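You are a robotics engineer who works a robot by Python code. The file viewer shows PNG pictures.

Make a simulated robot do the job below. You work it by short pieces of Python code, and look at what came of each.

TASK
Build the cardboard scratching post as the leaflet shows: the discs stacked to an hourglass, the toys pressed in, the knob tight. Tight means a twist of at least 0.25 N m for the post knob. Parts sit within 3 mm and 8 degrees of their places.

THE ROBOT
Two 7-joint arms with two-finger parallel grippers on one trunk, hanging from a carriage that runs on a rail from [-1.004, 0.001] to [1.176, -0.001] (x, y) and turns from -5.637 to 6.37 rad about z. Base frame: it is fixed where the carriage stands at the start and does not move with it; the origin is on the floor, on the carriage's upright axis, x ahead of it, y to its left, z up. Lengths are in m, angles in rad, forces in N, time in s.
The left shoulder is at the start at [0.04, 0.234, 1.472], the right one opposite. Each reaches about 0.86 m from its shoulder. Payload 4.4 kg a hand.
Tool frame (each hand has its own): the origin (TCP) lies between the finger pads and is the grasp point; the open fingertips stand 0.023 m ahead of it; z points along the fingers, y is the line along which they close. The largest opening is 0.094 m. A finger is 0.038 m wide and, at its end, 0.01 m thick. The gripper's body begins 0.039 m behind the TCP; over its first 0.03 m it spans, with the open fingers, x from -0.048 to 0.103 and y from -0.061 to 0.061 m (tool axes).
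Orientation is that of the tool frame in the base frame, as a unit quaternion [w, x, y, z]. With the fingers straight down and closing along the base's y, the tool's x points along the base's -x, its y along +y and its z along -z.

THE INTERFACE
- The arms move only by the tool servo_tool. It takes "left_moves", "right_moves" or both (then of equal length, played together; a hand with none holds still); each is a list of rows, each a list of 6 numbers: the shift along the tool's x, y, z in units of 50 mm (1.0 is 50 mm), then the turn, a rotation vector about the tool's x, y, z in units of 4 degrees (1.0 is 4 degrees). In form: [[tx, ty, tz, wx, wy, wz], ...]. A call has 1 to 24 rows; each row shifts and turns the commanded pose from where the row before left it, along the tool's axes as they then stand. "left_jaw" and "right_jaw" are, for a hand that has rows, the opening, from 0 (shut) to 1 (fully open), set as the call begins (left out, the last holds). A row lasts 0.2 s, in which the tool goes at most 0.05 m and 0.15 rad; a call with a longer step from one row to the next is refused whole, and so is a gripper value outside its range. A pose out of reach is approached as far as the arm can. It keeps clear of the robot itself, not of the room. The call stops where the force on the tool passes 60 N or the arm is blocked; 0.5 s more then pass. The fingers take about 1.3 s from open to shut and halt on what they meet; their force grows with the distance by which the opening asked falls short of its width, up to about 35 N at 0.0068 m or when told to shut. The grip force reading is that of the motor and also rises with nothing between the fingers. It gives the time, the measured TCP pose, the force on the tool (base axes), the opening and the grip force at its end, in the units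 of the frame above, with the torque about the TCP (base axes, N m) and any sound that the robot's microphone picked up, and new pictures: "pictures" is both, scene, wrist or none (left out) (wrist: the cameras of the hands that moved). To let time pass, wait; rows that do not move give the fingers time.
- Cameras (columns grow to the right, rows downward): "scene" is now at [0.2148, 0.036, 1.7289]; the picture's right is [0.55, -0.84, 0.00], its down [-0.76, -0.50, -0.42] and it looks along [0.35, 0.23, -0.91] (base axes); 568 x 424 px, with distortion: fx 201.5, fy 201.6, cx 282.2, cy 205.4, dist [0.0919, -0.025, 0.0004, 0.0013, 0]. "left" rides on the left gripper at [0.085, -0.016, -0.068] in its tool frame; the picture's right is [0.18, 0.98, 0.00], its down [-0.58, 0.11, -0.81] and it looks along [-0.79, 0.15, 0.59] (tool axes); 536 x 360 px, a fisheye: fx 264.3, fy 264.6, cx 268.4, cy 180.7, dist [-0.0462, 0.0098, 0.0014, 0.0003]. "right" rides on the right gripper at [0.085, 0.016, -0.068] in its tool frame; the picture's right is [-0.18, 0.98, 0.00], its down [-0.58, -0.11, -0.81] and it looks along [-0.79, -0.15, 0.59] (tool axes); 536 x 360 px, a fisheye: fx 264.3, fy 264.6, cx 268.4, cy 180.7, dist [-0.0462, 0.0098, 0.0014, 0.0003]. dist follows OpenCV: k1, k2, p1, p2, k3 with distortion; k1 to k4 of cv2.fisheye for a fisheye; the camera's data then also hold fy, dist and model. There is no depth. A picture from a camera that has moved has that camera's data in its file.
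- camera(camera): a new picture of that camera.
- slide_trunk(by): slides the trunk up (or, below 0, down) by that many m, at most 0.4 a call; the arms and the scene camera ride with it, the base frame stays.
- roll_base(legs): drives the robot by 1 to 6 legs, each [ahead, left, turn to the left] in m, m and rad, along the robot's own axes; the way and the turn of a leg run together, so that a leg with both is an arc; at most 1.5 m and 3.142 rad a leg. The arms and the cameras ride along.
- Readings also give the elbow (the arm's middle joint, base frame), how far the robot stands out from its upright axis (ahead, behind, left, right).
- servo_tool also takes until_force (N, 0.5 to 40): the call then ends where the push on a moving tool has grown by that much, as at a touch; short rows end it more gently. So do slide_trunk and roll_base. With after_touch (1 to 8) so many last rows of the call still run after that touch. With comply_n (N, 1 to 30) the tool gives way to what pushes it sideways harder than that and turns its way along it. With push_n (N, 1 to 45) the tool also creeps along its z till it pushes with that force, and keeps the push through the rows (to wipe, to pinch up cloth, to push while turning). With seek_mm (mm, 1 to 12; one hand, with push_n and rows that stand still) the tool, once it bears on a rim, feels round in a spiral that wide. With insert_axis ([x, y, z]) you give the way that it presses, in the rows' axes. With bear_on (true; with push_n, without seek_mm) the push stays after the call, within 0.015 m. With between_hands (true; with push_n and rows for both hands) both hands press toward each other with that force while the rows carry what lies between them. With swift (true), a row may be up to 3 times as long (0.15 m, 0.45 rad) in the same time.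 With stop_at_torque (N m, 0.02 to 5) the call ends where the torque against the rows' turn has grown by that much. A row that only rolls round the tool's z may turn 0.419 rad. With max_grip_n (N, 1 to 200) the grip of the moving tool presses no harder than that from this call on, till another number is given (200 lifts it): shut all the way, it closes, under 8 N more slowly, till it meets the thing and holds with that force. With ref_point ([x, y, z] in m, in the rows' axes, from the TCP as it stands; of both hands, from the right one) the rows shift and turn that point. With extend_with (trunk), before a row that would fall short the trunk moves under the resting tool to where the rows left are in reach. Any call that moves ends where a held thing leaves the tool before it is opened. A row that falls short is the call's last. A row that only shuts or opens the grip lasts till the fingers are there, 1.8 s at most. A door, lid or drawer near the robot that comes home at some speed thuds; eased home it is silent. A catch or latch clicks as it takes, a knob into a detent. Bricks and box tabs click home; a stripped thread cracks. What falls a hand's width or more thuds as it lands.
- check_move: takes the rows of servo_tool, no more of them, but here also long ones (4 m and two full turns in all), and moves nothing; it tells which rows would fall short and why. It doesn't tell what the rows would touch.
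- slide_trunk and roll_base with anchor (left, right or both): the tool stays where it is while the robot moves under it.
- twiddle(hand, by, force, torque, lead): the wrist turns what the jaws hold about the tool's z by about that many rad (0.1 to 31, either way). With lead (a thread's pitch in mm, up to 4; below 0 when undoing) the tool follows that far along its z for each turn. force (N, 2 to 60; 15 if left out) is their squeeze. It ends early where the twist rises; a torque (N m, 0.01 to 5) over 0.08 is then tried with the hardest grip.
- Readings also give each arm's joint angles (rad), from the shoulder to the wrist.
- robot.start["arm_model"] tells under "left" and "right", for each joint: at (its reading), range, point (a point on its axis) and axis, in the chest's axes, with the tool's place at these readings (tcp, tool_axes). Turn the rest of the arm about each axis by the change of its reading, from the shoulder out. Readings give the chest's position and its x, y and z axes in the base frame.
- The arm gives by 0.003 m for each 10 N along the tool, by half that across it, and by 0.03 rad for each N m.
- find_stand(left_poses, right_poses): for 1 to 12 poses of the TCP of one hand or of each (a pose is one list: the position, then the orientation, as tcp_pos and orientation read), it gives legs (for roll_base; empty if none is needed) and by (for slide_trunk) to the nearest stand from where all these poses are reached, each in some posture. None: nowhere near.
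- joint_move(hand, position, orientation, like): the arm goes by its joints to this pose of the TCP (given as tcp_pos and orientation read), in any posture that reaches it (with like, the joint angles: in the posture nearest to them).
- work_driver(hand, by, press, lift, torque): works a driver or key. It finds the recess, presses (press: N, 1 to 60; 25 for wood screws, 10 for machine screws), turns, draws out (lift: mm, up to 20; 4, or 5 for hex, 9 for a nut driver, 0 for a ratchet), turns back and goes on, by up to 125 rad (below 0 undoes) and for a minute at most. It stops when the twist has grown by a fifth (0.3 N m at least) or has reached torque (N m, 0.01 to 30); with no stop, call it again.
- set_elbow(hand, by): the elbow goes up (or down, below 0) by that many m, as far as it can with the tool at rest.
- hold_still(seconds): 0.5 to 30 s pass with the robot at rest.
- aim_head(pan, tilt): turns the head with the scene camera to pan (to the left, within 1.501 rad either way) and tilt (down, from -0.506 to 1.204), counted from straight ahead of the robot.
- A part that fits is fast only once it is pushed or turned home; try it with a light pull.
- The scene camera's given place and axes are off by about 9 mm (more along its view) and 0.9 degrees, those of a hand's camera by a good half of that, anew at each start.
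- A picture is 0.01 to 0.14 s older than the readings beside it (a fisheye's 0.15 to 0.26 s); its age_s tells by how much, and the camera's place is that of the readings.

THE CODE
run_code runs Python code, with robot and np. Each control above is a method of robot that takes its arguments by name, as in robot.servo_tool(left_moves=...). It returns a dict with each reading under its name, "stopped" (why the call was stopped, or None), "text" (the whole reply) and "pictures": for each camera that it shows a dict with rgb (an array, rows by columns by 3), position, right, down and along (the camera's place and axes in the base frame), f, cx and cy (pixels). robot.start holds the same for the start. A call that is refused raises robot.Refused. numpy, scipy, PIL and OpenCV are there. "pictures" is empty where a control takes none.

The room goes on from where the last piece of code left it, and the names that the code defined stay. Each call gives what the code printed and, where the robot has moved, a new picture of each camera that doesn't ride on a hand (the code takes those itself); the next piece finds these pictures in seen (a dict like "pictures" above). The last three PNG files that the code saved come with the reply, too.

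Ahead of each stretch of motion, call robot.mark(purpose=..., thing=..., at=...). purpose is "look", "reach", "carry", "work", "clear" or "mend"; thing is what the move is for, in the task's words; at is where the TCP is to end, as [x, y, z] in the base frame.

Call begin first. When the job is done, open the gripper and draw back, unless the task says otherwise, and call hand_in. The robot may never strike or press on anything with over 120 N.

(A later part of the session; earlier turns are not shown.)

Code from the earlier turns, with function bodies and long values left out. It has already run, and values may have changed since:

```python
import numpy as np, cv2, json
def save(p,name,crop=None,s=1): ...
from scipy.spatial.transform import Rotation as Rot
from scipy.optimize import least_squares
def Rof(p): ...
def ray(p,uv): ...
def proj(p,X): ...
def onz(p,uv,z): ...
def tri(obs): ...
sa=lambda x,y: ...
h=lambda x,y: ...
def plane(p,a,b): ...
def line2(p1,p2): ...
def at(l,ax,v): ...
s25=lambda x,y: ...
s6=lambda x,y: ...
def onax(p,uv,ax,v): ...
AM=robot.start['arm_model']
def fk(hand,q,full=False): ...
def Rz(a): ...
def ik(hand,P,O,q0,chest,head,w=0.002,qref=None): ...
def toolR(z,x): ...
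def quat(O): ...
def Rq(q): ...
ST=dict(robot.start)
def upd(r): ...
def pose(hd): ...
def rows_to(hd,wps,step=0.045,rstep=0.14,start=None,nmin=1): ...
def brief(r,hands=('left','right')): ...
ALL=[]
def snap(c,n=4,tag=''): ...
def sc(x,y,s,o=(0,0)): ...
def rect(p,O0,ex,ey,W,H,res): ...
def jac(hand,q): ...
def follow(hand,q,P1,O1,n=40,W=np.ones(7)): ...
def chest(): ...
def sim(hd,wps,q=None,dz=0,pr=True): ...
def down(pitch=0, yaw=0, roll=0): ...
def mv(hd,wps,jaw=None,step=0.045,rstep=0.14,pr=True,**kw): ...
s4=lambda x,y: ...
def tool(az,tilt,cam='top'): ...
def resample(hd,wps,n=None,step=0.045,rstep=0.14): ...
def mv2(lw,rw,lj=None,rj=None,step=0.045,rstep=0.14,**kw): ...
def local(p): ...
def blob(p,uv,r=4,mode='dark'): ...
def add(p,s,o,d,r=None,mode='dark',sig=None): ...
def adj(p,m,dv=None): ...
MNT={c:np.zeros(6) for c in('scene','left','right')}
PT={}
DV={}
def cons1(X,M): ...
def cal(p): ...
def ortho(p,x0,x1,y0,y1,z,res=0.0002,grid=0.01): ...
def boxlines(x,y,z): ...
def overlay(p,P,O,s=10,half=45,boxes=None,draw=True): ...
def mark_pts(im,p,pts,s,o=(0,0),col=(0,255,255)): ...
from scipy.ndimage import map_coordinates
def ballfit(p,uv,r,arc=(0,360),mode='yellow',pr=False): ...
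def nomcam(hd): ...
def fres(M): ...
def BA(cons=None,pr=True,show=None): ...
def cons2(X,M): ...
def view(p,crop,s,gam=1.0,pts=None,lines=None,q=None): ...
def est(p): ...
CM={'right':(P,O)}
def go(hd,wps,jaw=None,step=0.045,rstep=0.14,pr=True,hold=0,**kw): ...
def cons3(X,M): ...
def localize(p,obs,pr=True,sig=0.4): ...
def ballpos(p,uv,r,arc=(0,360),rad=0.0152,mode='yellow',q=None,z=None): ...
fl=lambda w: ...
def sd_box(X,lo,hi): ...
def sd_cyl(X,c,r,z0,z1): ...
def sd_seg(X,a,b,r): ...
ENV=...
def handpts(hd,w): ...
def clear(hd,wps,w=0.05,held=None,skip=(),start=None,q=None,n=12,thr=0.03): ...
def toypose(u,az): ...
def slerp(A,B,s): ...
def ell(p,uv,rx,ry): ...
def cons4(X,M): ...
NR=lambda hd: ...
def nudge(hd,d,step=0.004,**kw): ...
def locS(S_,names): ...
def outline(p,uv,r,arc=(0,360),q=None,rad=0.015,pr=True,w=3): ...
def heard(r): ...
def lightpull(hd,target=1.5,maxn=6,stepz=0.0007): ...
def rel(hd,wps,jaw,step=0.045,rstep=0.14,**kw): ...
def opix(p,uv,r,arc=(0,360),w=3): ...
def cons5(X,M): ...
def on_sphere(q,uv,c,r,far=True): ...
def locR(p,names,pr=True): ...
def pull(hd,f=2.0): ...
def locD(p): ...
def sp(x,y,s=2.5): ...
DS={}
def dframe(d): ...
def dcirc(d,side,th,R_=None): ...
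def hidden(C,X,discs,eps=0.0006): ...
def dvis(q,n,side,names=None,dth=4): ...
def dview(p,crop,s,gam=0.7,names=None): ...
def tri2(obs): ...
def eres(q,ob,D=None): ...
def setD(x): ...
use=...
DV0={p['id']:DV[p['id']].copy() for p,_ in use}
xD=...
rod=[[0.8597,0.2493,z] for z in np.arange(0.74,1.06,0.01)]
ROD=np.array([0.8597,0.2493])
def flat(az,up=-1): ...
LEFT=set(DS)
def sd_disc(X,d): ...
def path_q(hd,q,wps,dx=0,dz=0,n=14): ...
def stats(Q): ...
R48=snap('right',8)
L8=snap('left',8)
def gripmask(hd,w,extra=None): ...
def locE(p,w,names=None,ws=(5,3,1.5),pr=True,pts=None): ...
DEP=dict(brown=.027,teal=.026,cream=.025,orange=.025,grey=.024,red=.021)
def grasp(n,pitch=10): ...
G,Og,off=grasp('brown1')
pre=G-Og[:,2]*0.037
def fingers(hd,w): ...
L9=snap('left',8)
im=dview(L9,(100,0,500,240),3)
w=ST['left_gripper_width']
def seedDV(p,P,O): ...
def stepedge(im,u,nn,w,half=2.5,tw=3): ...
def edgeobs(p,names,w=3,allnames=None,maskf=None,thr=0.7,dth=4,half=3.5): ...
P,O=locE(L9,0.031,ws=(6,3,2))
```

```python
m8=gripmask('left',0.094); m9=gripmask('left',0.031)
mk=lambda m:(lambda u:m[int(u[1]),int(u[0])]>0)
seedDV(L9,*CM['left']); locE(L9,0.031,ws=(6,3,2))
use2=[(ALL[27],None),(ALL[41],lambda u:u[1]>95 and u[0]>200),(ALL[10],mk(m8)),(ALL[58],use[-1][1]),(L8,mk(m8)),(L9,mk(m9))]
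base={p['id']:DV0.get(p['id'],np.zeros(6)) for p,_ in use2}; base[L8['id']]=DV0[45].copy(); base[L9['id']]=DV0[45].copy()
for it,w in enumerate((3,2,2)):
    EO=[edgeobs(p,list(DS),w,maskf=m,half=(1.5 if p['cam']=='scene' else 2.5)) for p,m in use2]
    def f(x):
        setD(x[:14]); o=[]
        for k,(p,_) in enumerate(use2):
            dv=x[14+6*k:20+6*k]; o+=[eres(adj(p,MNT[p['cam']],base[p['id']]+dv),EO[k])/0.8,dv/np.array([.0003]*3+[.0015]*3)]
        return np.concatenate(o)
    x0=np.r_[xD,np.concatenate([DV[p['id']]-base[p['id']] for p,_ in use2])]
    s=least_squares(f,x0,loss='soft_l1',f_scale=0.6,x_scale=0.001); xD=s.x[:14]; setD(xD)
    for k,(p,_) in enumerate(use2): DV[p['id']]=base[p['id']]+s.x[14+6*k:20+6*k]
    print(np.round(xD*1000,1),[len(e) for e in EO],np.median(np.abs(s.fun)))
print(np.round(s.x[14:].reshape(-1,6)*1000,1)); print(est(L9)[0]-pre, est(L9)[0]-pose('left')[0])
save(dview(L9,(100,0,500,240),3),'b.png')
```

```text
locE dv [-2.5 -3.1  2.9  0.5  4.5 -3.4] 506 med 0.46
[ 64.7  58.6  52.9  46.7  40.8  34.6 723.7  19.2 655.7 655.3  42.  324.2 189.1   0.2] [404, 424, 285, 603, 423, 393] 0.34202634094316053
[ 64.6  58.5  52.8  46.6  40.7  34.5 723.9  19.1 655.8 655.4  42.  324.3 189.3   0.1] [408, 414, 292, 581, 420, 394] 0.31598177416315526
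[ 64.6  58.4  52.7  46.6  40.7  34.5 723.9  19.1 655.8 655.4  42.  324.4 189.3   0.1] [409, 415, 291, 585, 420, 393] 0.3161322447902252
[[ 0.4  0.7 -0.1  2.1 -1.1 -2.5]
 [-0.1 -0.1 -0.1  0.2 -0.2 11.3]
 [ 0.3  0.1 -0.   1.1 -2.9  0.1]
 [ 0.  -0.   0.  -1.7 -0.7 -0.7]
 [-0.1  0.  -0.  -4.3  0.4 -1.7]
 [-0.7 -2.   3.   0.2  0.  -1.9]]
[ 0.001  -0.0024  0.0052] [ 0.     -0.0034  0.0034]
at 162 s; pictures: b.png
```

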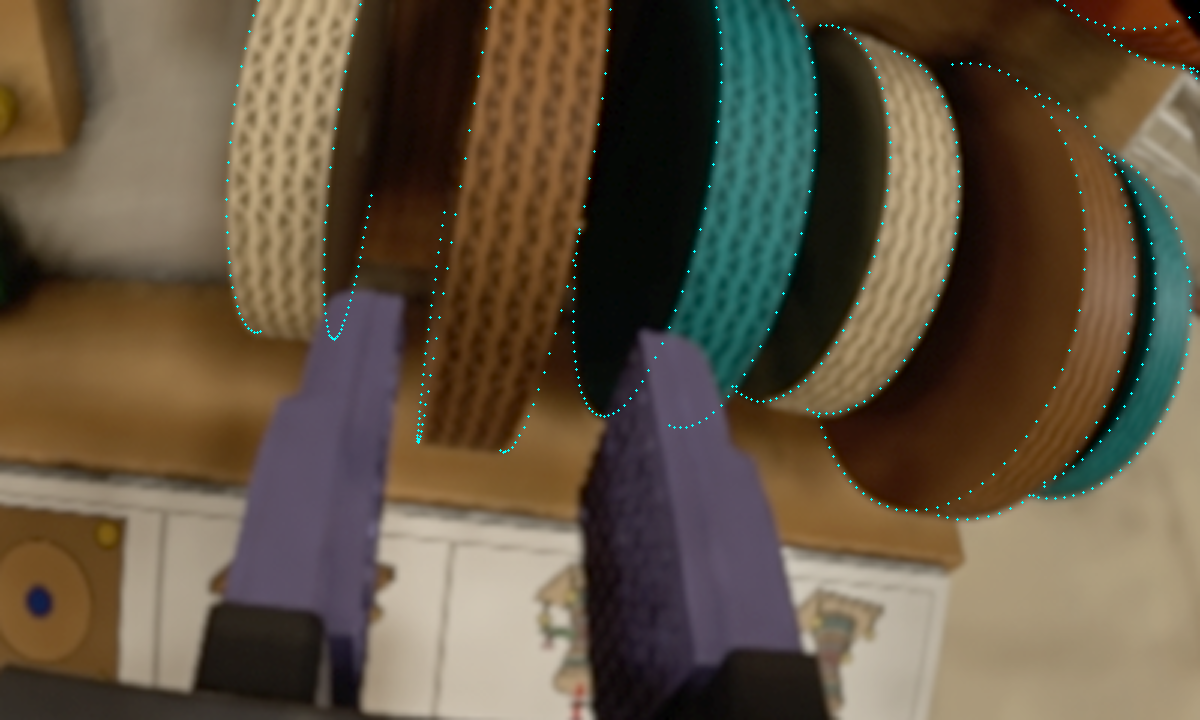

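```python
xD[:6]=[.065,.059,.053,.047,.041,.035]; xD[7]=0.0196; xD[6]=0.7235; setD(xD)
CM['left']=est(L9); G,Og,off=grasp('brown1')
robot.mark(purpose='reach',thing='brown disc',at=list(map(float,G)))
r=go('left',[(G-Og[:,2]*0.027,Og,0.016),(G,Og,0.014)])
L10=snap('left',4); seedDV(L10,*CM['left']); P,O=locE(L10,0.031,ws=(6,3,2)); print(P-G,np.degrees(Rot.from_matrix(O@Og.T).as_rotvec()))
r=go('left',[],jaw=0.0,max_grip_n=20)
L11=snap('left',4); seedDV(L11,P,O); P,O=locE(L11,0.019,ws=(4,3,2)); print(P-G)
save(dview(L10,(100,0,500,240),3),'a.png'); save(dview(L11,(100,0,500,240),3),'b.png')
```

```text
t 163.4 stopped None
left [0.6146, 0.3173, 0.8442] [0.065, -0.704, 0.704, 0.062] F [0.1, 0.0, -0.9] M [0.01, -0.01, 0.01] w 0.0317 0.0 q [-0.304, 0.208, 0.11, 1.857, 0.239, -1.389, -0.031] elb [0.6299, -0.0327, 1.0345]
  est [0.6138 0.3139 0.8486]
locE dv [-0.5 -1.4  2.   0.3  2.2 -6.3] 360 med 0.43
[ 0.0014  0.0021 -0.003 ] [ 0.1784 -0.1532 -0.3865]
t 164.8 stopped None
left [0.6144, 0.3173, 0.8442] [0.065, -0.704, 0.704, 0.062] F [-0.9, 0.0, -0.6] M [0.0, 0.0, 0.02] w 0.0173 20.4 q [-0.305, 0.208, 0.11, 1.857, 0.239, -1.389, -0.031] elb [0.6299, -0.0327, 1.0345]
  est [0.6138 0.3139 0.8486]
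locE dv [-0.4 -0.4 -0.3 -0.8 -0.4 -1.8] 350 med 0.45
[ 0.001   0.003  -0.0054]
at 165 s; pictures: scene, a.png, b.png
```

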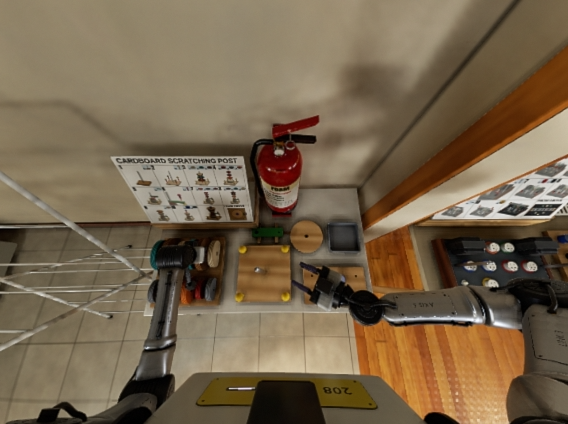

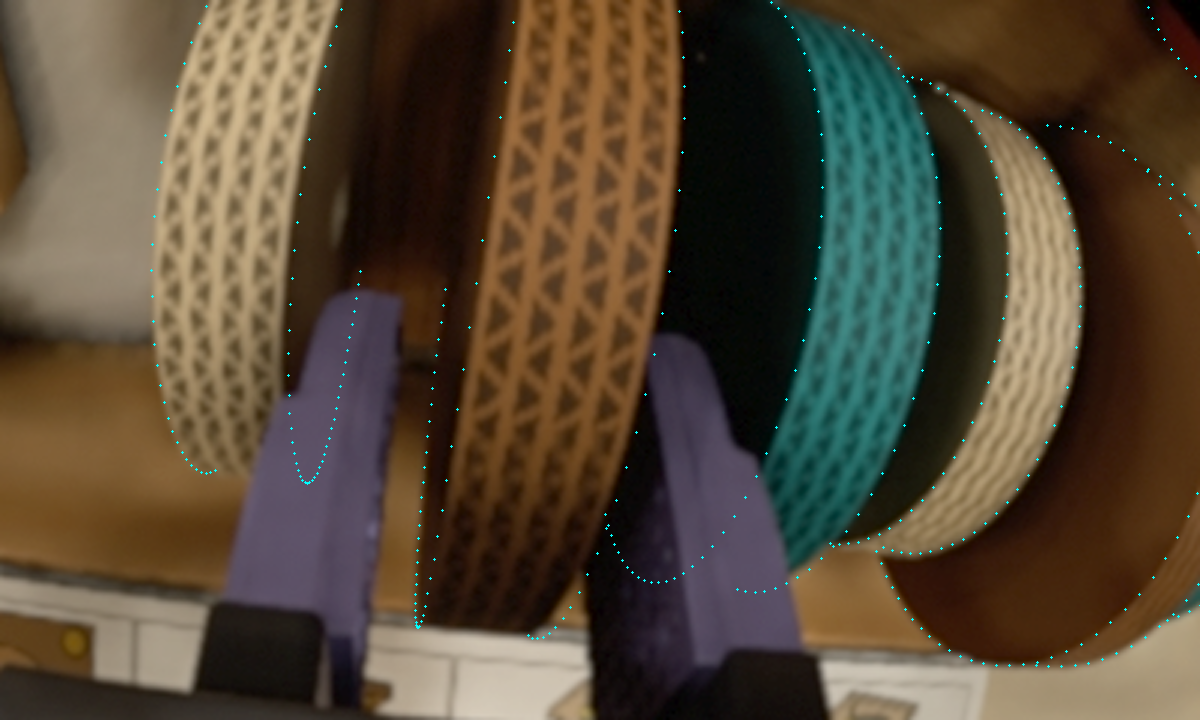

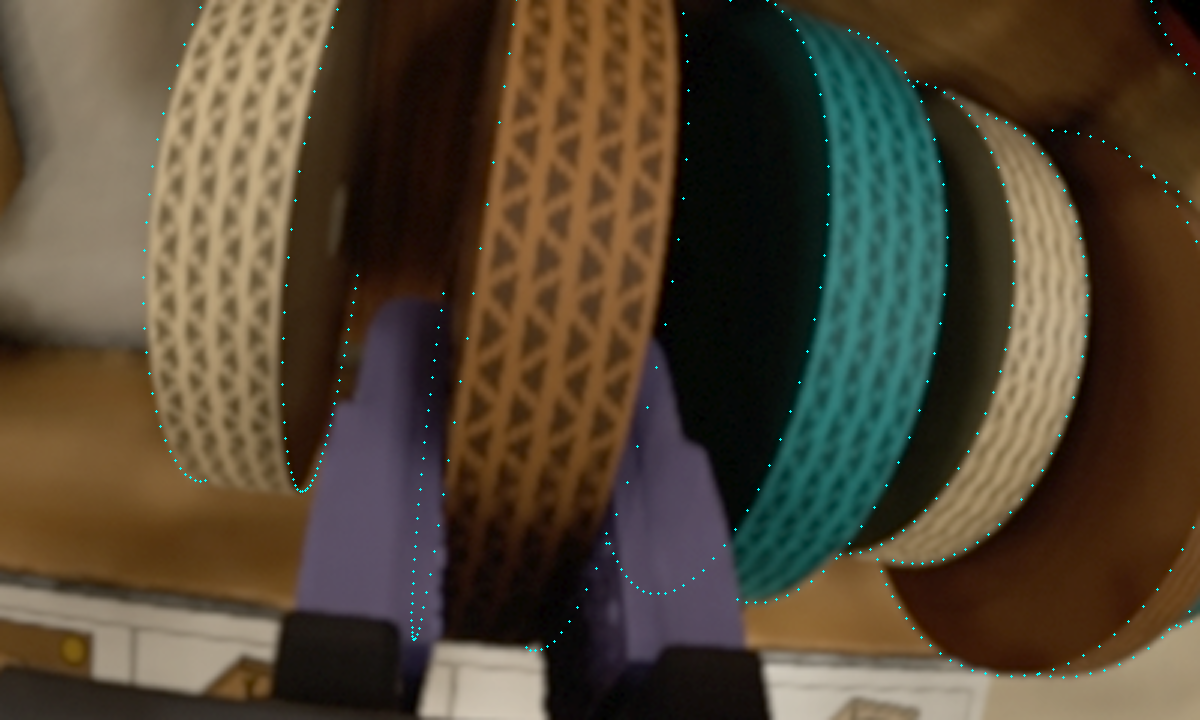

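```python
T_D=0.0192; xD[7]=T_D; setD(xD)
ENV['rod']=lambda X:np.minimum(sd_cyl(X,ROD,0.008,0.74,0.986),sd_cyl(X,ROD,0.004,0.9,1.007))
def rh_env():
    Xr,rr,_=handpts('right',0.042); Pr,Or=pose('right'); Wr=Xr@Or.T+Pr
    ENV['rhand']=lambda X:(np.linalg.norm(X[:,None]-Wr[None],axis=2)-rr).min(1)
rh_env()
def heldpts(ct,R_):
    th=np.radians(np.arange(0,360,20)); return np.array([[ct[0]+r_*np.cos(t),s_*T_D/2,ct[2]+r_*np.sin(t),0] for t in th for s_ in(-1,1) for r_ in(R_,R_*.6)])
def bez(Ps,s):
    Ps=[np.array(p,float) for p in Ps]
    while len(Ps)>1: Ps=[a+(b-a)*s for a,b in zip(Ps[:-1],Ps[1:])]
    return Ps[0]
def smooth(s): s=np.clip(s,0,1); return s*s*(3-2*s)
def oslerp(A,B,s): return A@Rot.from_rotvec(Rot.from_matrix(A.T@B).as_rotvec()*s).as_matrix()
def resample(fn,step=0.04,rstep=0.135,last=None):
    """fn(s)->(P,O); waypoints one row apart"""
    S=np.linspace(0,1,241); W=[fn(s) for s in S]
    c=np.r_[0,np.cumsum([max(np.linalg.norm(b[0]-a[0])/step,np.linalg.norm(Rot.from_matrix(a[1].T@b[1]).as_rotvec())/rstep) for a,b in zip(W[:-1],W[1:])])]
    n=int(np.ceil(c[-1])); return [fn(np.interp(c[-1]*(i+1)/n,c,S)) for i in range(n)]
AZ=96; OF=flat(AZ,1)
def carry_path(P0,O0,ct,R_,zend,lift=0.10,xy=None,OF=OF):
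    xy=ROD if xy is None else xy
    C0=P0+O0@ct; C1=C0+[0,0,lift]; CE=np.r_[xy,zend+0.008]
    ctrl=[C1,C1+[0,0,0.085],np.r_[0.6*xy[0]+0.4*C0[0]-0.03,xy[1],CE[2]+0.025],CE+[-0.02,0,0.018],CE]
    def fn(s):
        O=oslerp(O0,OF,np.clip(0.5*smooth(s/0.92)+0.5*s/0.92,0,1)); return bez(ctrl,s)-O@ct,O
    w=[(P0+[0,0,0.012],O0),(P0+[0,0,0.012+(lift-0.012)/2],O0),(P0+[0,0,lift],O0)]+resample(fn,0.045,0.143)+[(np.r_[xy,zend]-OF@ct,OF)]
    return w
def chk(hd,wps,w,held=None,skip=(),start=None,thr=0.03,q=None):
    c,hh=chest(); q=np.array(ST[hd+'_joint angles'] if q is None else q); lo,hi=np.array(AM[hd]['range']).T
    P0,O0=start or CM[hd]; X,r,nm=handpts(hd,w); best={}; Q=[q]
    if held is not None: X=np.vstack([X,held[:,:3]]); r=np.r_[r,held[:,3]]; nm=nm+['held']*len(held)
    for k,wp in enumerate(wps):
        P1=np.array(wp[0],float); O1=wp[1]; n=max(2,int(np.linalg.norm(P1-P0)/0.012)+1)
        qs=follow(hd,Q[-1],Rz(-hh)@(P1-c),Rz(-hh)@O1,n); Q+=list(qs)
        for i in range(n):
            s=(i+1)/n; Pp=P0+(P1-P0)*s; Oo=oslerp(O0,O1,s); _,_,pts,axs=fk(hd,qs[i],True); pts=pts@Rz(hh).T+c; axs=axs@Rz(hh).T
            A=np.vstack([pts[5]+axs[5]*t for t in(-.02,0,.02)]+[pts[5]+(pts[3]-pts[5])*t for t in np.linspace(.15,.85,8)]+[pts[3]]+[pts[3]+(pts[1]-pts[3])*t for t in(.25,.5,.75)])
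            W=np.vstack([X@Oo.T+Pp,A]); rr=np.r_[r,[.05]*3,[.04]*8,.075,[.06]*3]; N=nm+['wrist']*3+['fore']*8+['elbow']+['upper']*3
            for e,f in ENV.items():
                if e in skip or (e=='rhand' and hd=='right') or (e=='lhand' and hd=='left'): continue
                d=f(W)-rr; j=np.argmin(d)
                if d[j]<thr and (e not in best or d[j]<best[e][0]): best[e]=(d[j],N[j],k)
        P0,O0=P1,O1
    Q=np.array(Q); mg=np.minimum(Q-lo,hi-Q).min(0)
    print(len(wps),'wps; margin %.2f (J%d) minJ2 %.2f min|J6| %.2f'%(mg.min(),mg.argmin()+1,Q[:,1].min(),np.abs(Q[:,5]).min()),'q',np.round(Q[-1],2),{e:'%.3f %s @%d'%v for e,v in best.items()})
    chk.best=best; chk.mg=mg.min(); return Q[-1]
CM['left']=(P,O); cur='brown1'; ct=O.T@(DS[cur][:3]-P); ct[1]=0; print(ct); LEFT.discard(cur); SK=set()
wps=carry_path(P,O,ct,0.065,1.007+0.005+T_D/2)
qe=chk('left',wps,0.02,heldpts(ct,0.065),skip=('rack','table'))
print(np.round([w[0] for w in wps],3))
rows=rows_to('left',wps,0.049,0.149,start=CM['left']); print(len(rows)); print(robot.check_move(left_moves=rows)['text'][:300])
chk('left',[(np.r_[ROD,0.803]-OF@ct,OF)],0.02,start=wps[-1],q=qe)
```

```text
[0.0021 0.     0.0551]
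18 wps; margin -0.05 (J4) minJ2 0.21 min|J6| 1.13 q [-0.54  0.36 -0.97  2.09 -1.87 -1.13  0.08] {'discs': '0.011 finger @0', 'rod': '0.027 held @15'}
[[0.615 0.317 0.855]
 [0.615 0.317 0.899]
 [0.615 0.317 0.943]
 [0.626 0.309 0.976]
 [0.643 0.297 0.999]
 [0.661 0.285 1.015]
 [0.681 0.273 1.028]
 [0.7   0.261 1.038]
 [0.72  0.25  1.045]
 [0.739 0.239 1.05 ]
 [0.758 0.229 1.053]
 [0.776 0.22  1.054]
 [0.794 0.212 1.054]
 [0.811 0.205 1.052]
 [0.828 0.2   1.048]
 [0.845 0.196 1.042]
 [0.868 0.195 1.03 ]
 [0.868 0.195 1.022]]
18
left hand would fall short: row 7, 8, 9, 10, 11 (row 7: joint 4 at its end (1 is at the shoulder); short by 0.004 m and 0.017 rad; another posture of the arm reaches the last pose; with extend_with the robot looks for a place from which the rows are in reach)
1 wps; margin 0.43 (J4) minJ2 0.19 min|J6| 1.13 q [-0.31  0.19 -1.01  1.2  -1.98 -1.33  0.71] {'rod': '0.024 finger @0', 'toyFL': '0.013 cam @0', 'toyFR': '0.014 body @0', 'plate': '0.007 body @0'}
at 165 s; pictures: scene
```

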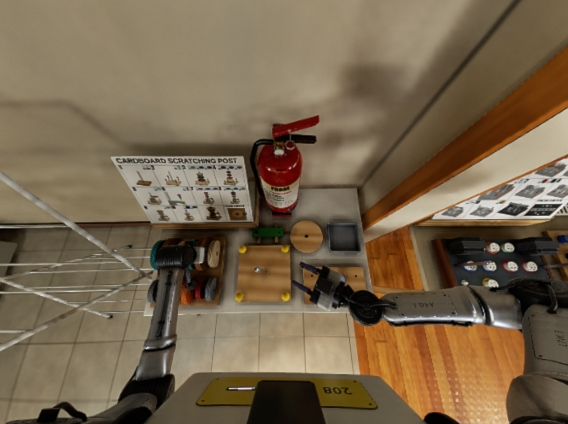

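```python
def carry_path(P0,O0,ct,R_,zend,lift=0.10,xy=None,OF=OF,e=0.8,zm=0.07,yb=0.04,xb=0.09):
    xy=ROD if xy is None else xy
    C0=P0+O0@ct; C1=C0+[0,0,lift]; CE=np.r_[xy,zend+0.008]
    ctrl=[C1,C1+[0,0,zm],np.r_[xy[0]-R_-xb,xy[1]+yb,CE[2]-0.075],np.r_[xy[0]-R_-0.04,xy[1]+yb,CE[2]+0.03],CE+[-0.025,0.005,0.014],CE]
    def fn(s):
        O=oslerp(O0,OF,np.clip(0.3*smooth(s/e)+0.7*s/e,0,1)); return bez(ctrl,s)-O@ct,O
    w=[(P0+[0,0,0.012],O0),(P0+[0,0,0.012+(lift-0.012)/2],O0),(P0+[0,0,lift],O0)]+resample(fn,0.045,0.143)+[(np.r_[xy,zend]-OF@ct,OF)]
    return w
for e,zm,yb in((0.8,0.07,0.04),(0.65,0.07,0.04),(0.7,0.07,0.07)):
    wps=carry_path(P,O,ct,0.065,1.007+0.005+T_D/2,e=e,zm=zm,yb=yb)
    qe=chk('left',wps,0.02,heldpts(ct,0.065),skip=('rack','table'))
    qe=chk('left',wps[4:],0.02,heldpts(ct,0.065),skip=('rack','table'),start=wps[3],q=path_q('left',ST['left_joint angles'],wps[:4],n=3)[-1],thr=0.04)
```

```text
19 wps; margin 0.06 (J4) minJ2 0.21 min|J6| 1.01 q [-0.62  0.31 -0.89  2.09 -1.93 -1.04  0.12] {'discs': '0.011 finger @0', 'rod': '0.019 finger @17'}
15 wps; margin 0.06 (J4) minJ2 0.27 min|J6| 1.01 q [-0.62  0.31 -0.89  2.09 -1.93 -1.04  0.12] {'discs': '0.029 held @0', 'rod': '0.019 finger @13'}
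20 wps; margin 0.10 (J4) minJ2 0.21 min|J6| 0.89 q [-0.68  0.25 -0.81  2.09 -2.   -0.95  0.16] {'discs': '0.011 finger @0', 'rod': '0.015 held @17'}
16 wps; margin 0.10 (J4) minJ2 0.25 min|J6| 0.89 q [-0.68  0.25 -0.81  2.09 -2.   -0.95  0.16] {'discs': '0.024 held @0', 'rod': '0.015 held @13'}
20 wps; margin 0.10 (J4) minJ2 0.21 min|J6| 0.94 q [-0.64  0.29 -0.86  2.09 -1.95 -1.01  0.13] {'discs': '0.011 finger @0', 'rod': '0.015 finger @18'}
16 wps; margin 0.10 (J4) minJ2 0.27 min|J6| 0.94 q [-0.64  0.29 -0.86  2.09 -1.95 -1.01  0.13] {'discs': '0.025 held @0', 'rod': '0.015 finger @14'}
at 165 s; pictures: none, as the robot has not moved
```

```python
def heldpts(ct,R_):
    return np.array([[ct[0]+r_*np.cos(t),s_*T_D/2,ct[2]+r_*np.sin(t),0] for r_ in np.arange(R_,0.012,-0.01) for t in np.arange(0,2*np.pi,0.009/r_) for s_ in(-1,1)])
def carry_path(P0,O0,ct,R_,zend,lift=0.10,xy=None,OF=OF,e=0.72,zm=0.07,yb=0.07,xb=0.09):
    xy=ROD if xy is None else xy
    C0=P0+O0@ct; C1=C0+[0,0,lift]; CE=np.r_[xy,zend+0.008]
    ctrl=[C1,C1+[0,0,zm],np.r_[xy[0]-R_-xb,xy[1]+yb,CE[2]-0.075],np.r_[xy[0]-R_-0.05,xy[1]+0.02,CE[2]+0.035],CE+[-0.03,-0.005,0.02],CE]
    def fn(s):
        O=oslerp(O0,OF,np.clip(0.3*smooth(s/e)+0.7*s/e,0,1)); return bez(ctrl,s)-O@ct,O
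    w=[(P0+[0,0,0.012],O0),(P0+[0,0,0.012+(lift-0.012)/2],O0),(P0+[0,0,lift],O0)]+resample(fn,0.04,0.143)+[(np.r_[xy,zend]-OF@ct,OF)]
    return w
wps=carry_path(P,O,ct,0.065,1.007+0.005+T_D/2)
qe=chk('left',wps,0.02,heldpts(ct,0.065),skip=('rack','table'))
rows=rows_to('left',wps,0.049,0.149,start=CM['left']); txt=robot.check_move(left_moves=rows)['text']; print(len(rows),txt[:200])
if txt.startswith('every row') and len(rows)<=22:
    robot.mark(purpose='carry',thing='brown disc',at=list(map(float,wps[-1][0])))
    r=go('left',wps,step=0.049,rstep=0.149,hold=1); print(heard(r))
    L12=snap('left',6); R49=snap('right',6)
    save(view(L12,(0,0,536,360),2,0.8,lines=[rod]),'a.png'); save(view(R49,(220,0,440,130),5,0.8,lines=[rod]),'b.png')
```

```text
20 wps; margin 0.08 (J4) minJ2 0.21 min|J6| 0.95 q [-0.65  0.28 -0.84  2.09 -1.96 -0.99  0.14] {'discs': '0.011 finger @0', 'rod': '0.012 held @19'}
20 every row is in reach
t 169.4 stopped None
left [0.8686, 0.1972, 1.0209] [-0.04, -0.038, 0.706, 0.706] F [0.4, -0.9, 0.0] M [-0.05, 0.0, 0.02] w 0.0173 20.4 q [-0.644, 0.271, -0.843, 2.075, -1.96, -0.998, 0.136] elb [0.6327, -0.1594, 1.0879]
  est [0.8676 0.1947 1.0216]
[]
at 169 s; pictures: scene, a.png, b.png
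```

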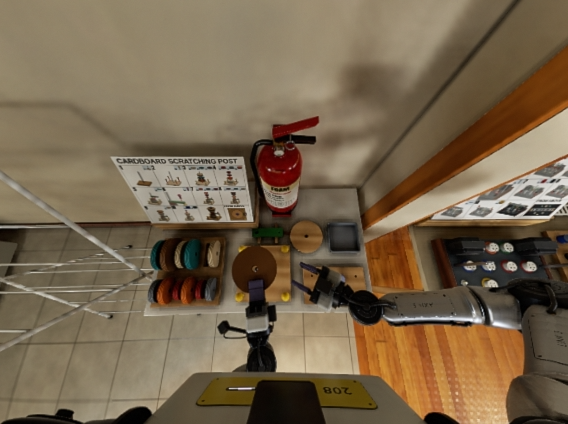

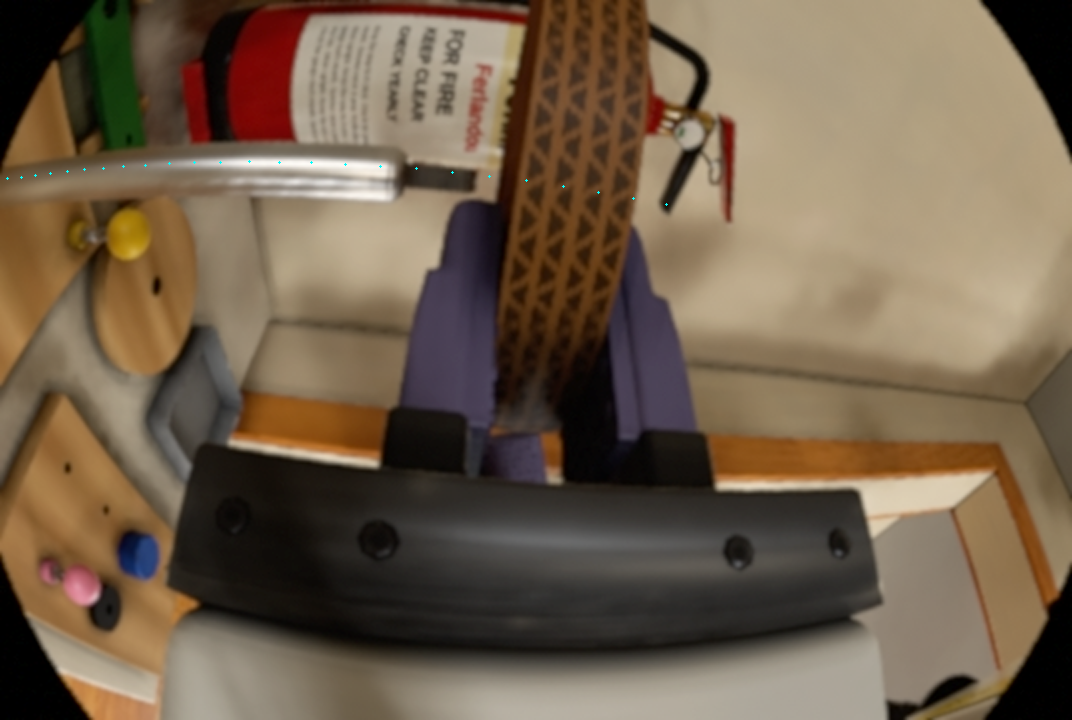

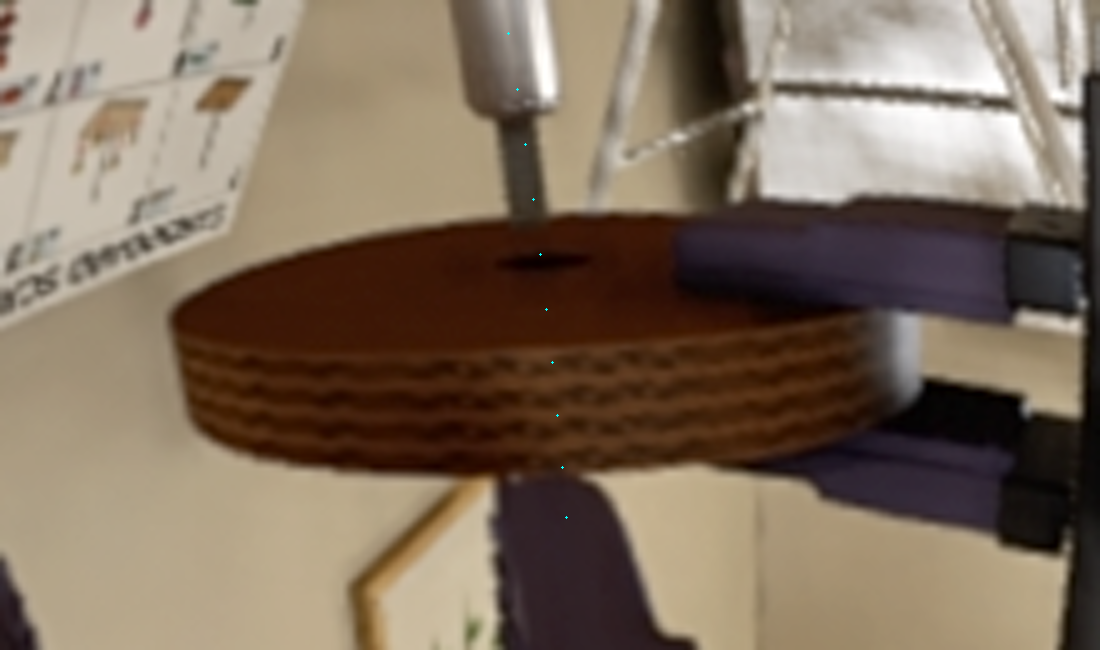

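```python
def gimg(p): return np.clip(p['rgb'].astype(float),1,None)**0.8/3.5
def rodpts(q,zs,xy=None,rad=None):
    xy=ROD if xy is None else xy; v=xy-q['position'][:2]; D=np.linalg.norm(v); v=v/D; t=np.array([-v[1],v[0]]); out=[]
    for z in zs:
        r_=(rad or RODR)[0 if z<0.986 else 1]
        for s_ in(-1,1): out.append(np.r_[xy+s_*t*r_*np.sqrt(1-(r_/D)**2)-v*r_*r_/D,z])
    return np.array(out)
RODR=[0.008,0.004]
def rodobs(p,zs,w=3,half=1.5,thr=0.8):
    q=cal(p); im=gimg(p); X=rodpts(q,zs); uv=proj(q,X); t=proj(q,X+[0,0,.001])-uv; t/=np.linalg.norm(t,axis=1)[:,None]; nn=np.c_[-t[:,1],t[:,0]]; ob=[]
    for i,u in enumerate(uv):
        if u[0]<4 or u[1]<3 or np.hypot(u[0]-268,u[1]-181)>275: continue
        e,g=stepedge(im,u,nn[i],w,half,tw=1.5)
        if g>thr: ob.append((X[i,2],i%2,e,nn[i]))
    return ob
def rodres(q,ob,rad=None):
    X=rodpts(q,[o[0] for o in ob],rad=rad).reshape(-1,2,3)[np.arange(len(ob)),[o[1] for o in ob]]
    return ((proj(q,X)-np.array([o[2] for o in ob]))*np.array([o[3] for o in ob])).sum(1)
def rodfit(p,zs,pts=None,ws=(5,3,2),pr=True,sig=(.0012,.004)):
    DV.setdefault(p['id'],np.zeros(6))
    for w in ws:
        ob=rodobs(p,zs,w)
        def f(d):
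            q=adj(p,MNT[p['cam']],d[:6]); o=[rodres(q,ob,list(d[6:8]))/0.8,d[:6]/np.array([sig[0]]*3+[sig[1]]*3),(d[6:]-RODR)/0.001]
            if pts: o.append(((proj(q,np.array([PT[k] for k in pts]))-np.array(list(pts.values())))/0.4).ravel())
            return np.concatenate(o)
        s=least_squares(f,np.r_[DV[p['id']],RODR],loss='soft_l1',f_scale=0.7,x_scale=0.001); DV[p['id']]=s.x[:6]
    if pr: print('rodfit dv',np.round(s.x*1000,1),len(ob),'med %.2f'%np.median(np.abs(s.fun[:len(ob)])), np.round(s.fun[len(ob)+8:]*.4,1))
    return s
q=cal(L12); print({k:np.round(proj(q,PT[k]),1) for k in('G2','RH','TBR','PK','H1','H2')})
pts=dict(RH=ell(L12,(78,143),4,6),H1=blob(L12,(33.5,234),3),H2=blob(L12,(53,255),2.5),G2=blob(L12,(63,70),2.5),TBR=ballfit(L12,(64,117),12)[0],PK=ballfit(L12,(41,292),10,mode='pink')[0]); print(pts)
ZL=np.r_[np.arange(0.80,0.982,0.006),np.arange(0.989,1.003,0.002)]
s=rodfit(L12,ZL,pts); PL,OL=est(L12); print(PL,pose('left')[0],np.degrees(Rot.from_matrix(OL@OF.T).as_rotvec()))
ZR=np.r_[np.arange(0.967,0.982,0.002),np.arange(0.989,1.003,0.002)]
s=rodfit(R49,ZR,sig=(.0008,.002))
save(view(L12,(0,40,280,180),4.5,0.8,lines=[rodpts(cal(L12),ZL)],pts={k:PT[k] for k in pts}),'a.png')
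```

```text
{'G2': array([61.6, 67.7]), 'RH': array([ 75. , 141.1]), 'TBR': array([ 61.3, 114.7]), 'PK': array([ 36.3, 290.4]), 'H1': array([ 30. , 232.1]), 'H2': array([ 49.4, 253.5])}
{'RH': array([ 78.0302, 142.1514]), 'H1': array([ 33.365 , 233.5426]), 'H2': array([ 52.5345, 254.6598]), 'G2': array([63.9918, 69.6949]), 'TBR': array([ 63.7254, 116.785 ]), 'PK': array([ 40.2576, 292.1634])}
rodfit dv [-2.2  0.2 -1.2 -2.6  8.1 -1.6  8.   3.3] 57 med 0.50 [-0.4  0.5  0.   0.1  0.2  0.1 -0.2 -0.1  0.3  0.  -0.2 -0.5]
[0.8662 0.1944 1.0203] [0.8686 0.1972 1.0209] [-0.2186  0.5879  0.2465]
rodfit dv [-0.2 -0.9  0.   0.1 -0.   0.8  7.7  3.3] 29 med 0.05 []
at 169 s; pictures: a.png
```

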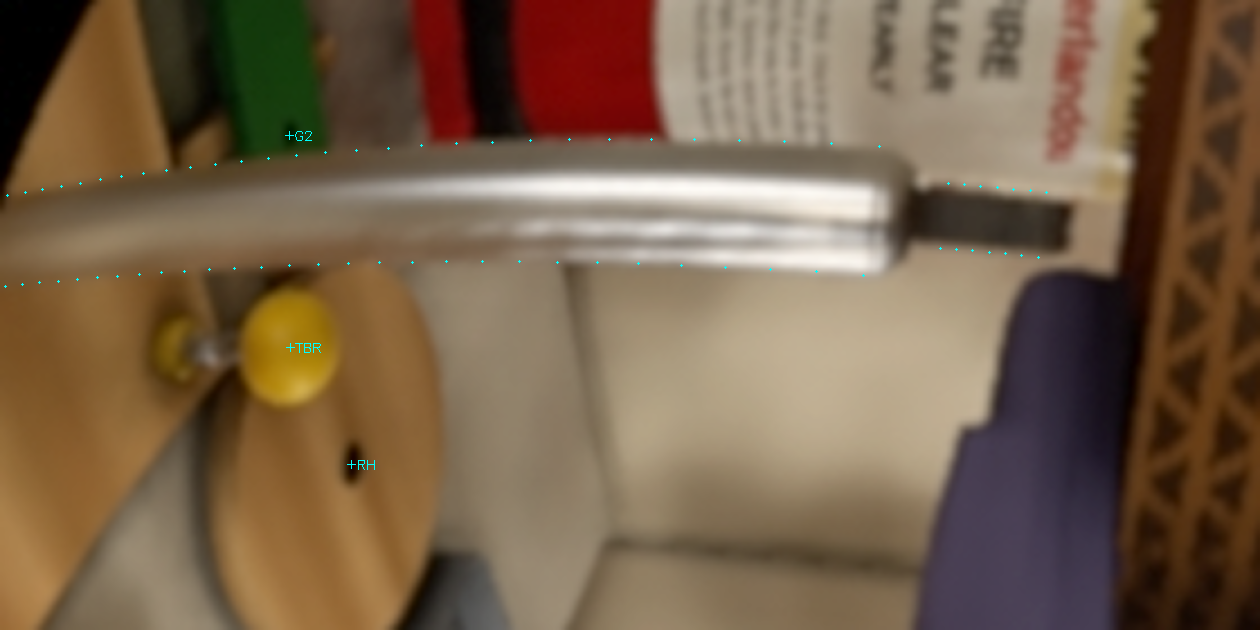

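```python
RODR=[0.008,0.0033]
def hcirc(d,side,th,R_=None):
    a=np.array([d[5],d[6],1.]); a/=np.linalg.norm(a); u=np.cross([0,1.,0],a); u/=np.linalg.norm(u); v=np.cross(a,u); th=np.atleast_1d(th); R_=R_ or d[3]
    return d[:3]+a*side*d[4]/2+R_*(np.cos(th)[:,None]*u+np.sin(th)[:,None]*v)
def polymask(q,sets,dil=5):
    m=np.zeros((360,536),np.uint8)
    for X in sets: cv2.fillConvexPoly(m,cv2.convexHull(proj(q,X).round().astype(np.int32)),1)
    return cv2.dilate(m,np.ones((dil,dil),np.uint8))
def fingersets(P,O,w):
    G=lambda a,b,c:np.array(np.meshgrid(a,b,c)).reshape(3,-1).T; ls=np.linspace
    return [G(ls(-.0195,.0195,5),s_*np.array([w/2,w/2+.014]),ls(-.045,.024,8))@O.T+P for s_ in(-1,1)]
def hobs(p,d,w,mask=None,half=1.5,thr=0.5):
    q=cal(p); im=gimg(p); C=q['position']; ob=[]; th=np.radians(np.arange(0,360,2.5))
    cv=C[:2]-d[:2]; D=np.linalg.norm(cv); a0=np.arctan2(cv[1],cv[0]); lim=np.arccos(d[3]/D); dang=np.abs((th-a0+np.pi)%(2*np.pi)-np.pi)
    for sd in(-1,1):
        face=(C[2]-(d[2]+sd*d[4]/2))*sd/D>0.12
        ok=(dang<lim-0.3)|(face&(dang>lim+0.3)); t_=th[ok]
        uv=proj(q,hcirc(d,sd,t_)); t=proj(q,hcirc(d,sd,t_+.01))-uv; t/=np.linalg.norm(t,axis=1)[:,None]; nn=np.c_[-t[:,1],t[:,0]]
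        for i,u in enumerate(uv):
            if u[0]<4 or u[1]<4 or u[0]>531 or u[1]>355 or (mask is not None and mask[int(u[1]),int(u[0])]): continue
            e,g=stepedge(im,u,nn[i],w,half,tw=2)
            if g>thr: ob.append((sd,t_[i],e,nn[i]))
    for sg in(-1,1):
        for sd in np.linspace(-.7,.7,10):
            t_=a0+sg*lim; u=proj(q,hcirc(d,sd,t_))[0]; t=proj(q,hcirc(d,sd+.05,t_))[0]-u; t/=np.linalg.norm(t); nn=np.array([-t[1],t[0]])
            if u[0]<4 or u[1]<4 or u[0]>531 or u[1]>355 or (mask is not None and mask[int(u[1]),int(u[0])]): continue
            e,g=stepedge(im,u,nn,w+1,half,tw=1.5)
            if g>thr: ob+=[(sd,t_,e,nn)]*2
    return ob
def hres(q,d,ob):
    sd=np.array([o[0] for o in ob]); th=np.array([o[1] for o in ob]); X=hcirc(d,0,th); X=X+sd[:,None]*(hcirc(d,1,th)-X)
    return ((proj(q,X)-np.array([o[2] for o in ob]))*np.array([o[3] for o in ob])).sum(1)
def hview(p,d,crop,s,extra=[]):
    th=np.radians(np.arange(0,360,4)); return view(p,crop,s,0.7,lines=[hcirc(d,-1,th),hcirc(d,1,th),hcirc(d,-1,th[::5],0.0085)]+extra)
def hfitR(p,d0,PL,OL,ws=(4,2.5,1.5)):
    q=cal(p); m=polymask(q,fingersets(PL,OL,T_D),3); d=d0.copy()
    for w in ws:
        ob=hobs(p,d,w,m)
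        s=least_squares(lambda x:np.r_[hres(q,x,ob)/0.5,(x-d0)/np.array([.003,.003,.003,.0003,.0005,.02,.02])],d,loss='soft_l1',f_scale=0.7,x_scale=0.001); d=s.x
    print('discR',np.round((d[:2]-ROD)*1000,1),'z %.4f R %.1f T %.1f'%(d[2],d[3]*1000,d[4]*1000),'tilt',np.round(np.degrees(d[5:]),2),len(ob),'med %.2f'%np.median(np.abs(s.fun[:len(ob)]*.5))); return d
d0=np.r_[PL+OL@ct,0.065,T_D,OL[0,1],OL[1,1]]; print('left est',np.round((d0[:2]-ROD)*1000,1),d0[2],np.degrees(d0[5:]))
dR=hfitR(R49,d0,PL,OL)
hp=ell(R49,proj(cal(R49),dR[:3]-[0,0,T_D/2]),11,3); print(hp,proj(cal(R49),dR[:3]-[0,0,T_D/2]),proj(cal(R49),np.r_[ROD,dR[2]-T_D/2]))
save(hview(R49,dR,(240,0,420,110),7),'a.png'); save(hview(L12,d0,(200,0,400,230),4),'b.png')
```

```text
left est [-1.6 -0.3] 1.0201919357068252 [0.5874 0.2199]
discR [-9.   3.9] z 1.0228 R 64.9 T 18.3 tilt [ 0.5  -0.18] 135 med 0.12
[328.2834  52.0346] [325.5723  52.0347] [326.6685  53.985 ]
at 169 s; pictures: a.png, b.png
```

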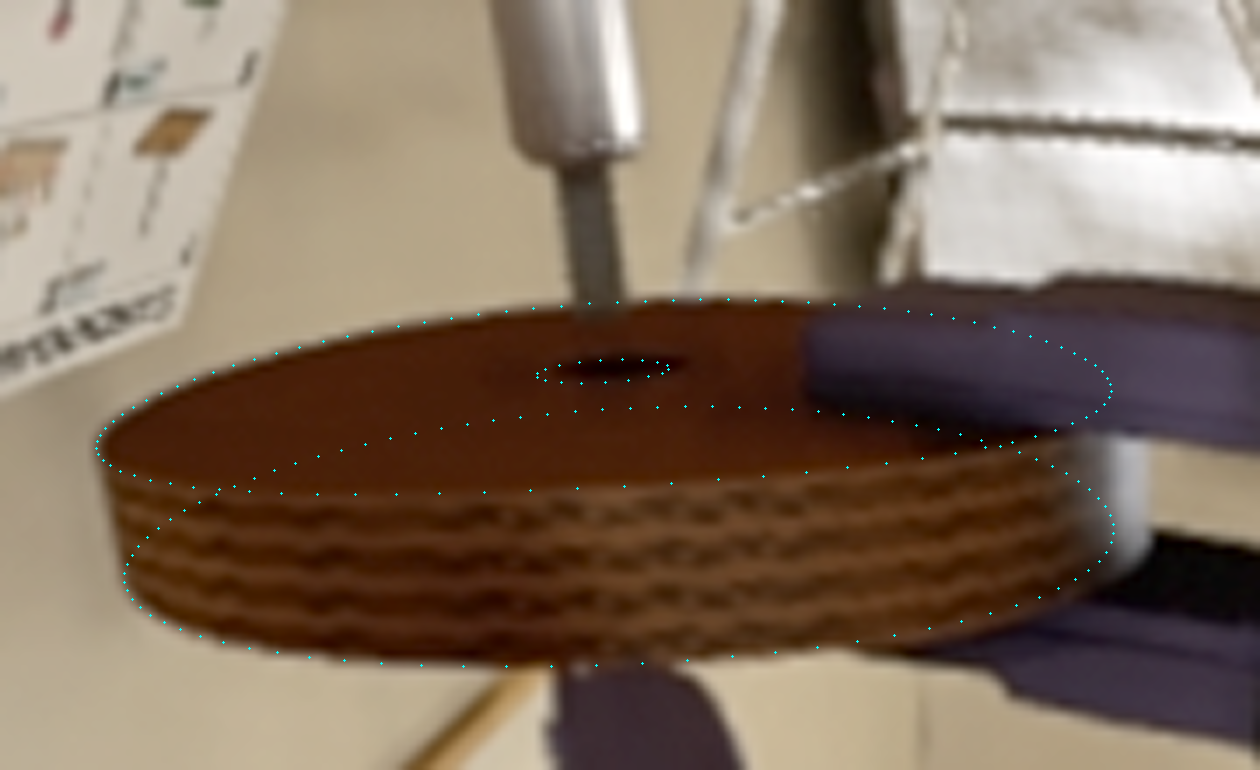

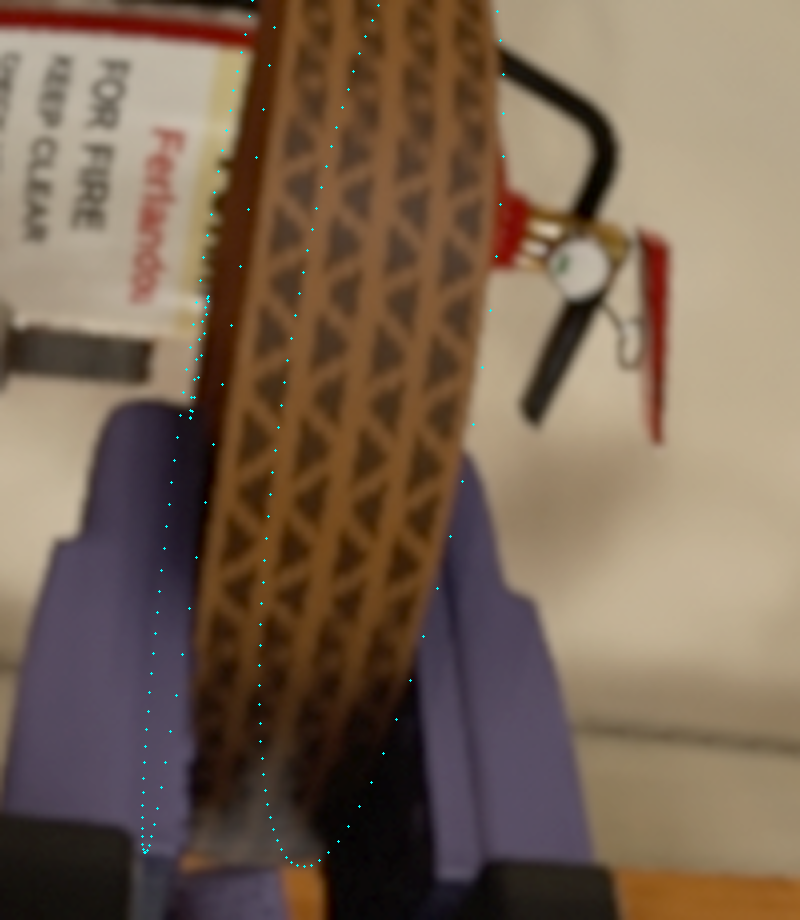

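```python
T_D=0.0182
def holepx(p,uv,rx=12,ry=4):
    """centre of the dark hole ellipse from its left and right ends"""
    im=np.log(p['rgb'].astype(float).sum(2)+6); u,v=uv
    for it in range(3):
        ys,xs=np.mgrid[-ry-2:ry+2.01:0.25,-rx-3:rx+3.01:0.25]; w=map_coordinates(im,[v+ys-0.08*xs,u+xs],order=1); dd=np.hypot(xs/rx,ys/ry)
        bg=np.median(w[(dd>1)&(dd<1.3)]); pk=np.percentile(w[dd<0.7],8); k=np.clip(((bg-w)/(bg-pk)-0.35)/0.3,0,1)*(dd<=1)
        u,v=u+(k*xs).sum()/k.sum(),v+(k*(ys-0.08*xs)).sum()/k.sum()
    holepx.a=2*np.sqrt((k*xs**2).sum()/k.sum()); return np.array([u,v])
def hfit(pR,pL,d0,PL,OL,ws=(4,2.5,1.5),hole=True):
    qR=cal(pR); qL=cal(pL); d=d0.copy()
    sets=fingersets(PL,OL,T_D+0.004); mR=polymask(qR,sets,1); mL=polymask(qL,sets,1); mL[219:]=1
    hp=holepx(pR,proj(qR,d[:3]-[0,0,d[4]/2])) if hole else None
    for w in ws:
        oR=hobs(pR,d,w,mR); oL=hobs(pL,d,w+1,mL,half=2)
        def f(x):
            o=[hres(qR,x,oR)/0.6,hres(qL,x+np.r_[0,0,x[7],0,0,0,0,0],oL)/1.5,(x[:7]-d0)/np.array([.002,.002,.003,.0003,.0005,.01,.01]),[x[7]/0.003]]
            if hole: o+=[np.tile((proj(qR,x[:3]-[0,0,x[4]/2])-hp)/np.array([.2,.5]),4)]
            return np.concatenate(o)
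        s=least_squares(f,np.r_[d,0],loss='soft_l1',f_scale=0.7,x_scale=0.001); d=s.x[:7]
    print('disc off',np.round((d[:2]-ROD)*1000,1),'z %.4f (dzL %.1f) R %.1f T %.1f'%(d[2],s.x[7]*1000,d[3]*1000,d[4]*1000),'tilt',np.round(np.degrees(d[5:]),2),len(oR),len(oL),'med %.2f %.2f'%(np.median(np.abs(s.fun[:len(oR)]*.6)),np.median(np.abs(s.fun[len(oR):len(oR)+len(oL)]*1.5))),'hole res',np.round(s.fun[-2:]*[.2,.5],2),'a %.1f'%holepx.a)
    hfit.dz=s.x[7]; return d
d0[4]=T_D
dR=hfit(R49,L12,d0,PL,OL)
save(hview(R49,dR,(240,0,420,110),7),'a.png'); save(hview(L12,dR+np.r_[0,0,hfit.dz,0,0,0,0],(200,0,400,230),4),'b.png')
print(OL.T@(dR[:3]-PL),ct)
```

```text
disc off [-0.7 -1.4] z 1.0204 (dzL 0.3) R 64.6 T 17.6 tilt [ 0.86 -0.47] 139 53 med 0.11 0.60 hole res [-0.03  0.08] a 8.1
[0.0014 0.0002 0.0539] [0.0021 0.     0.0551]
at 169 s; pictures: a.png, b.png
```

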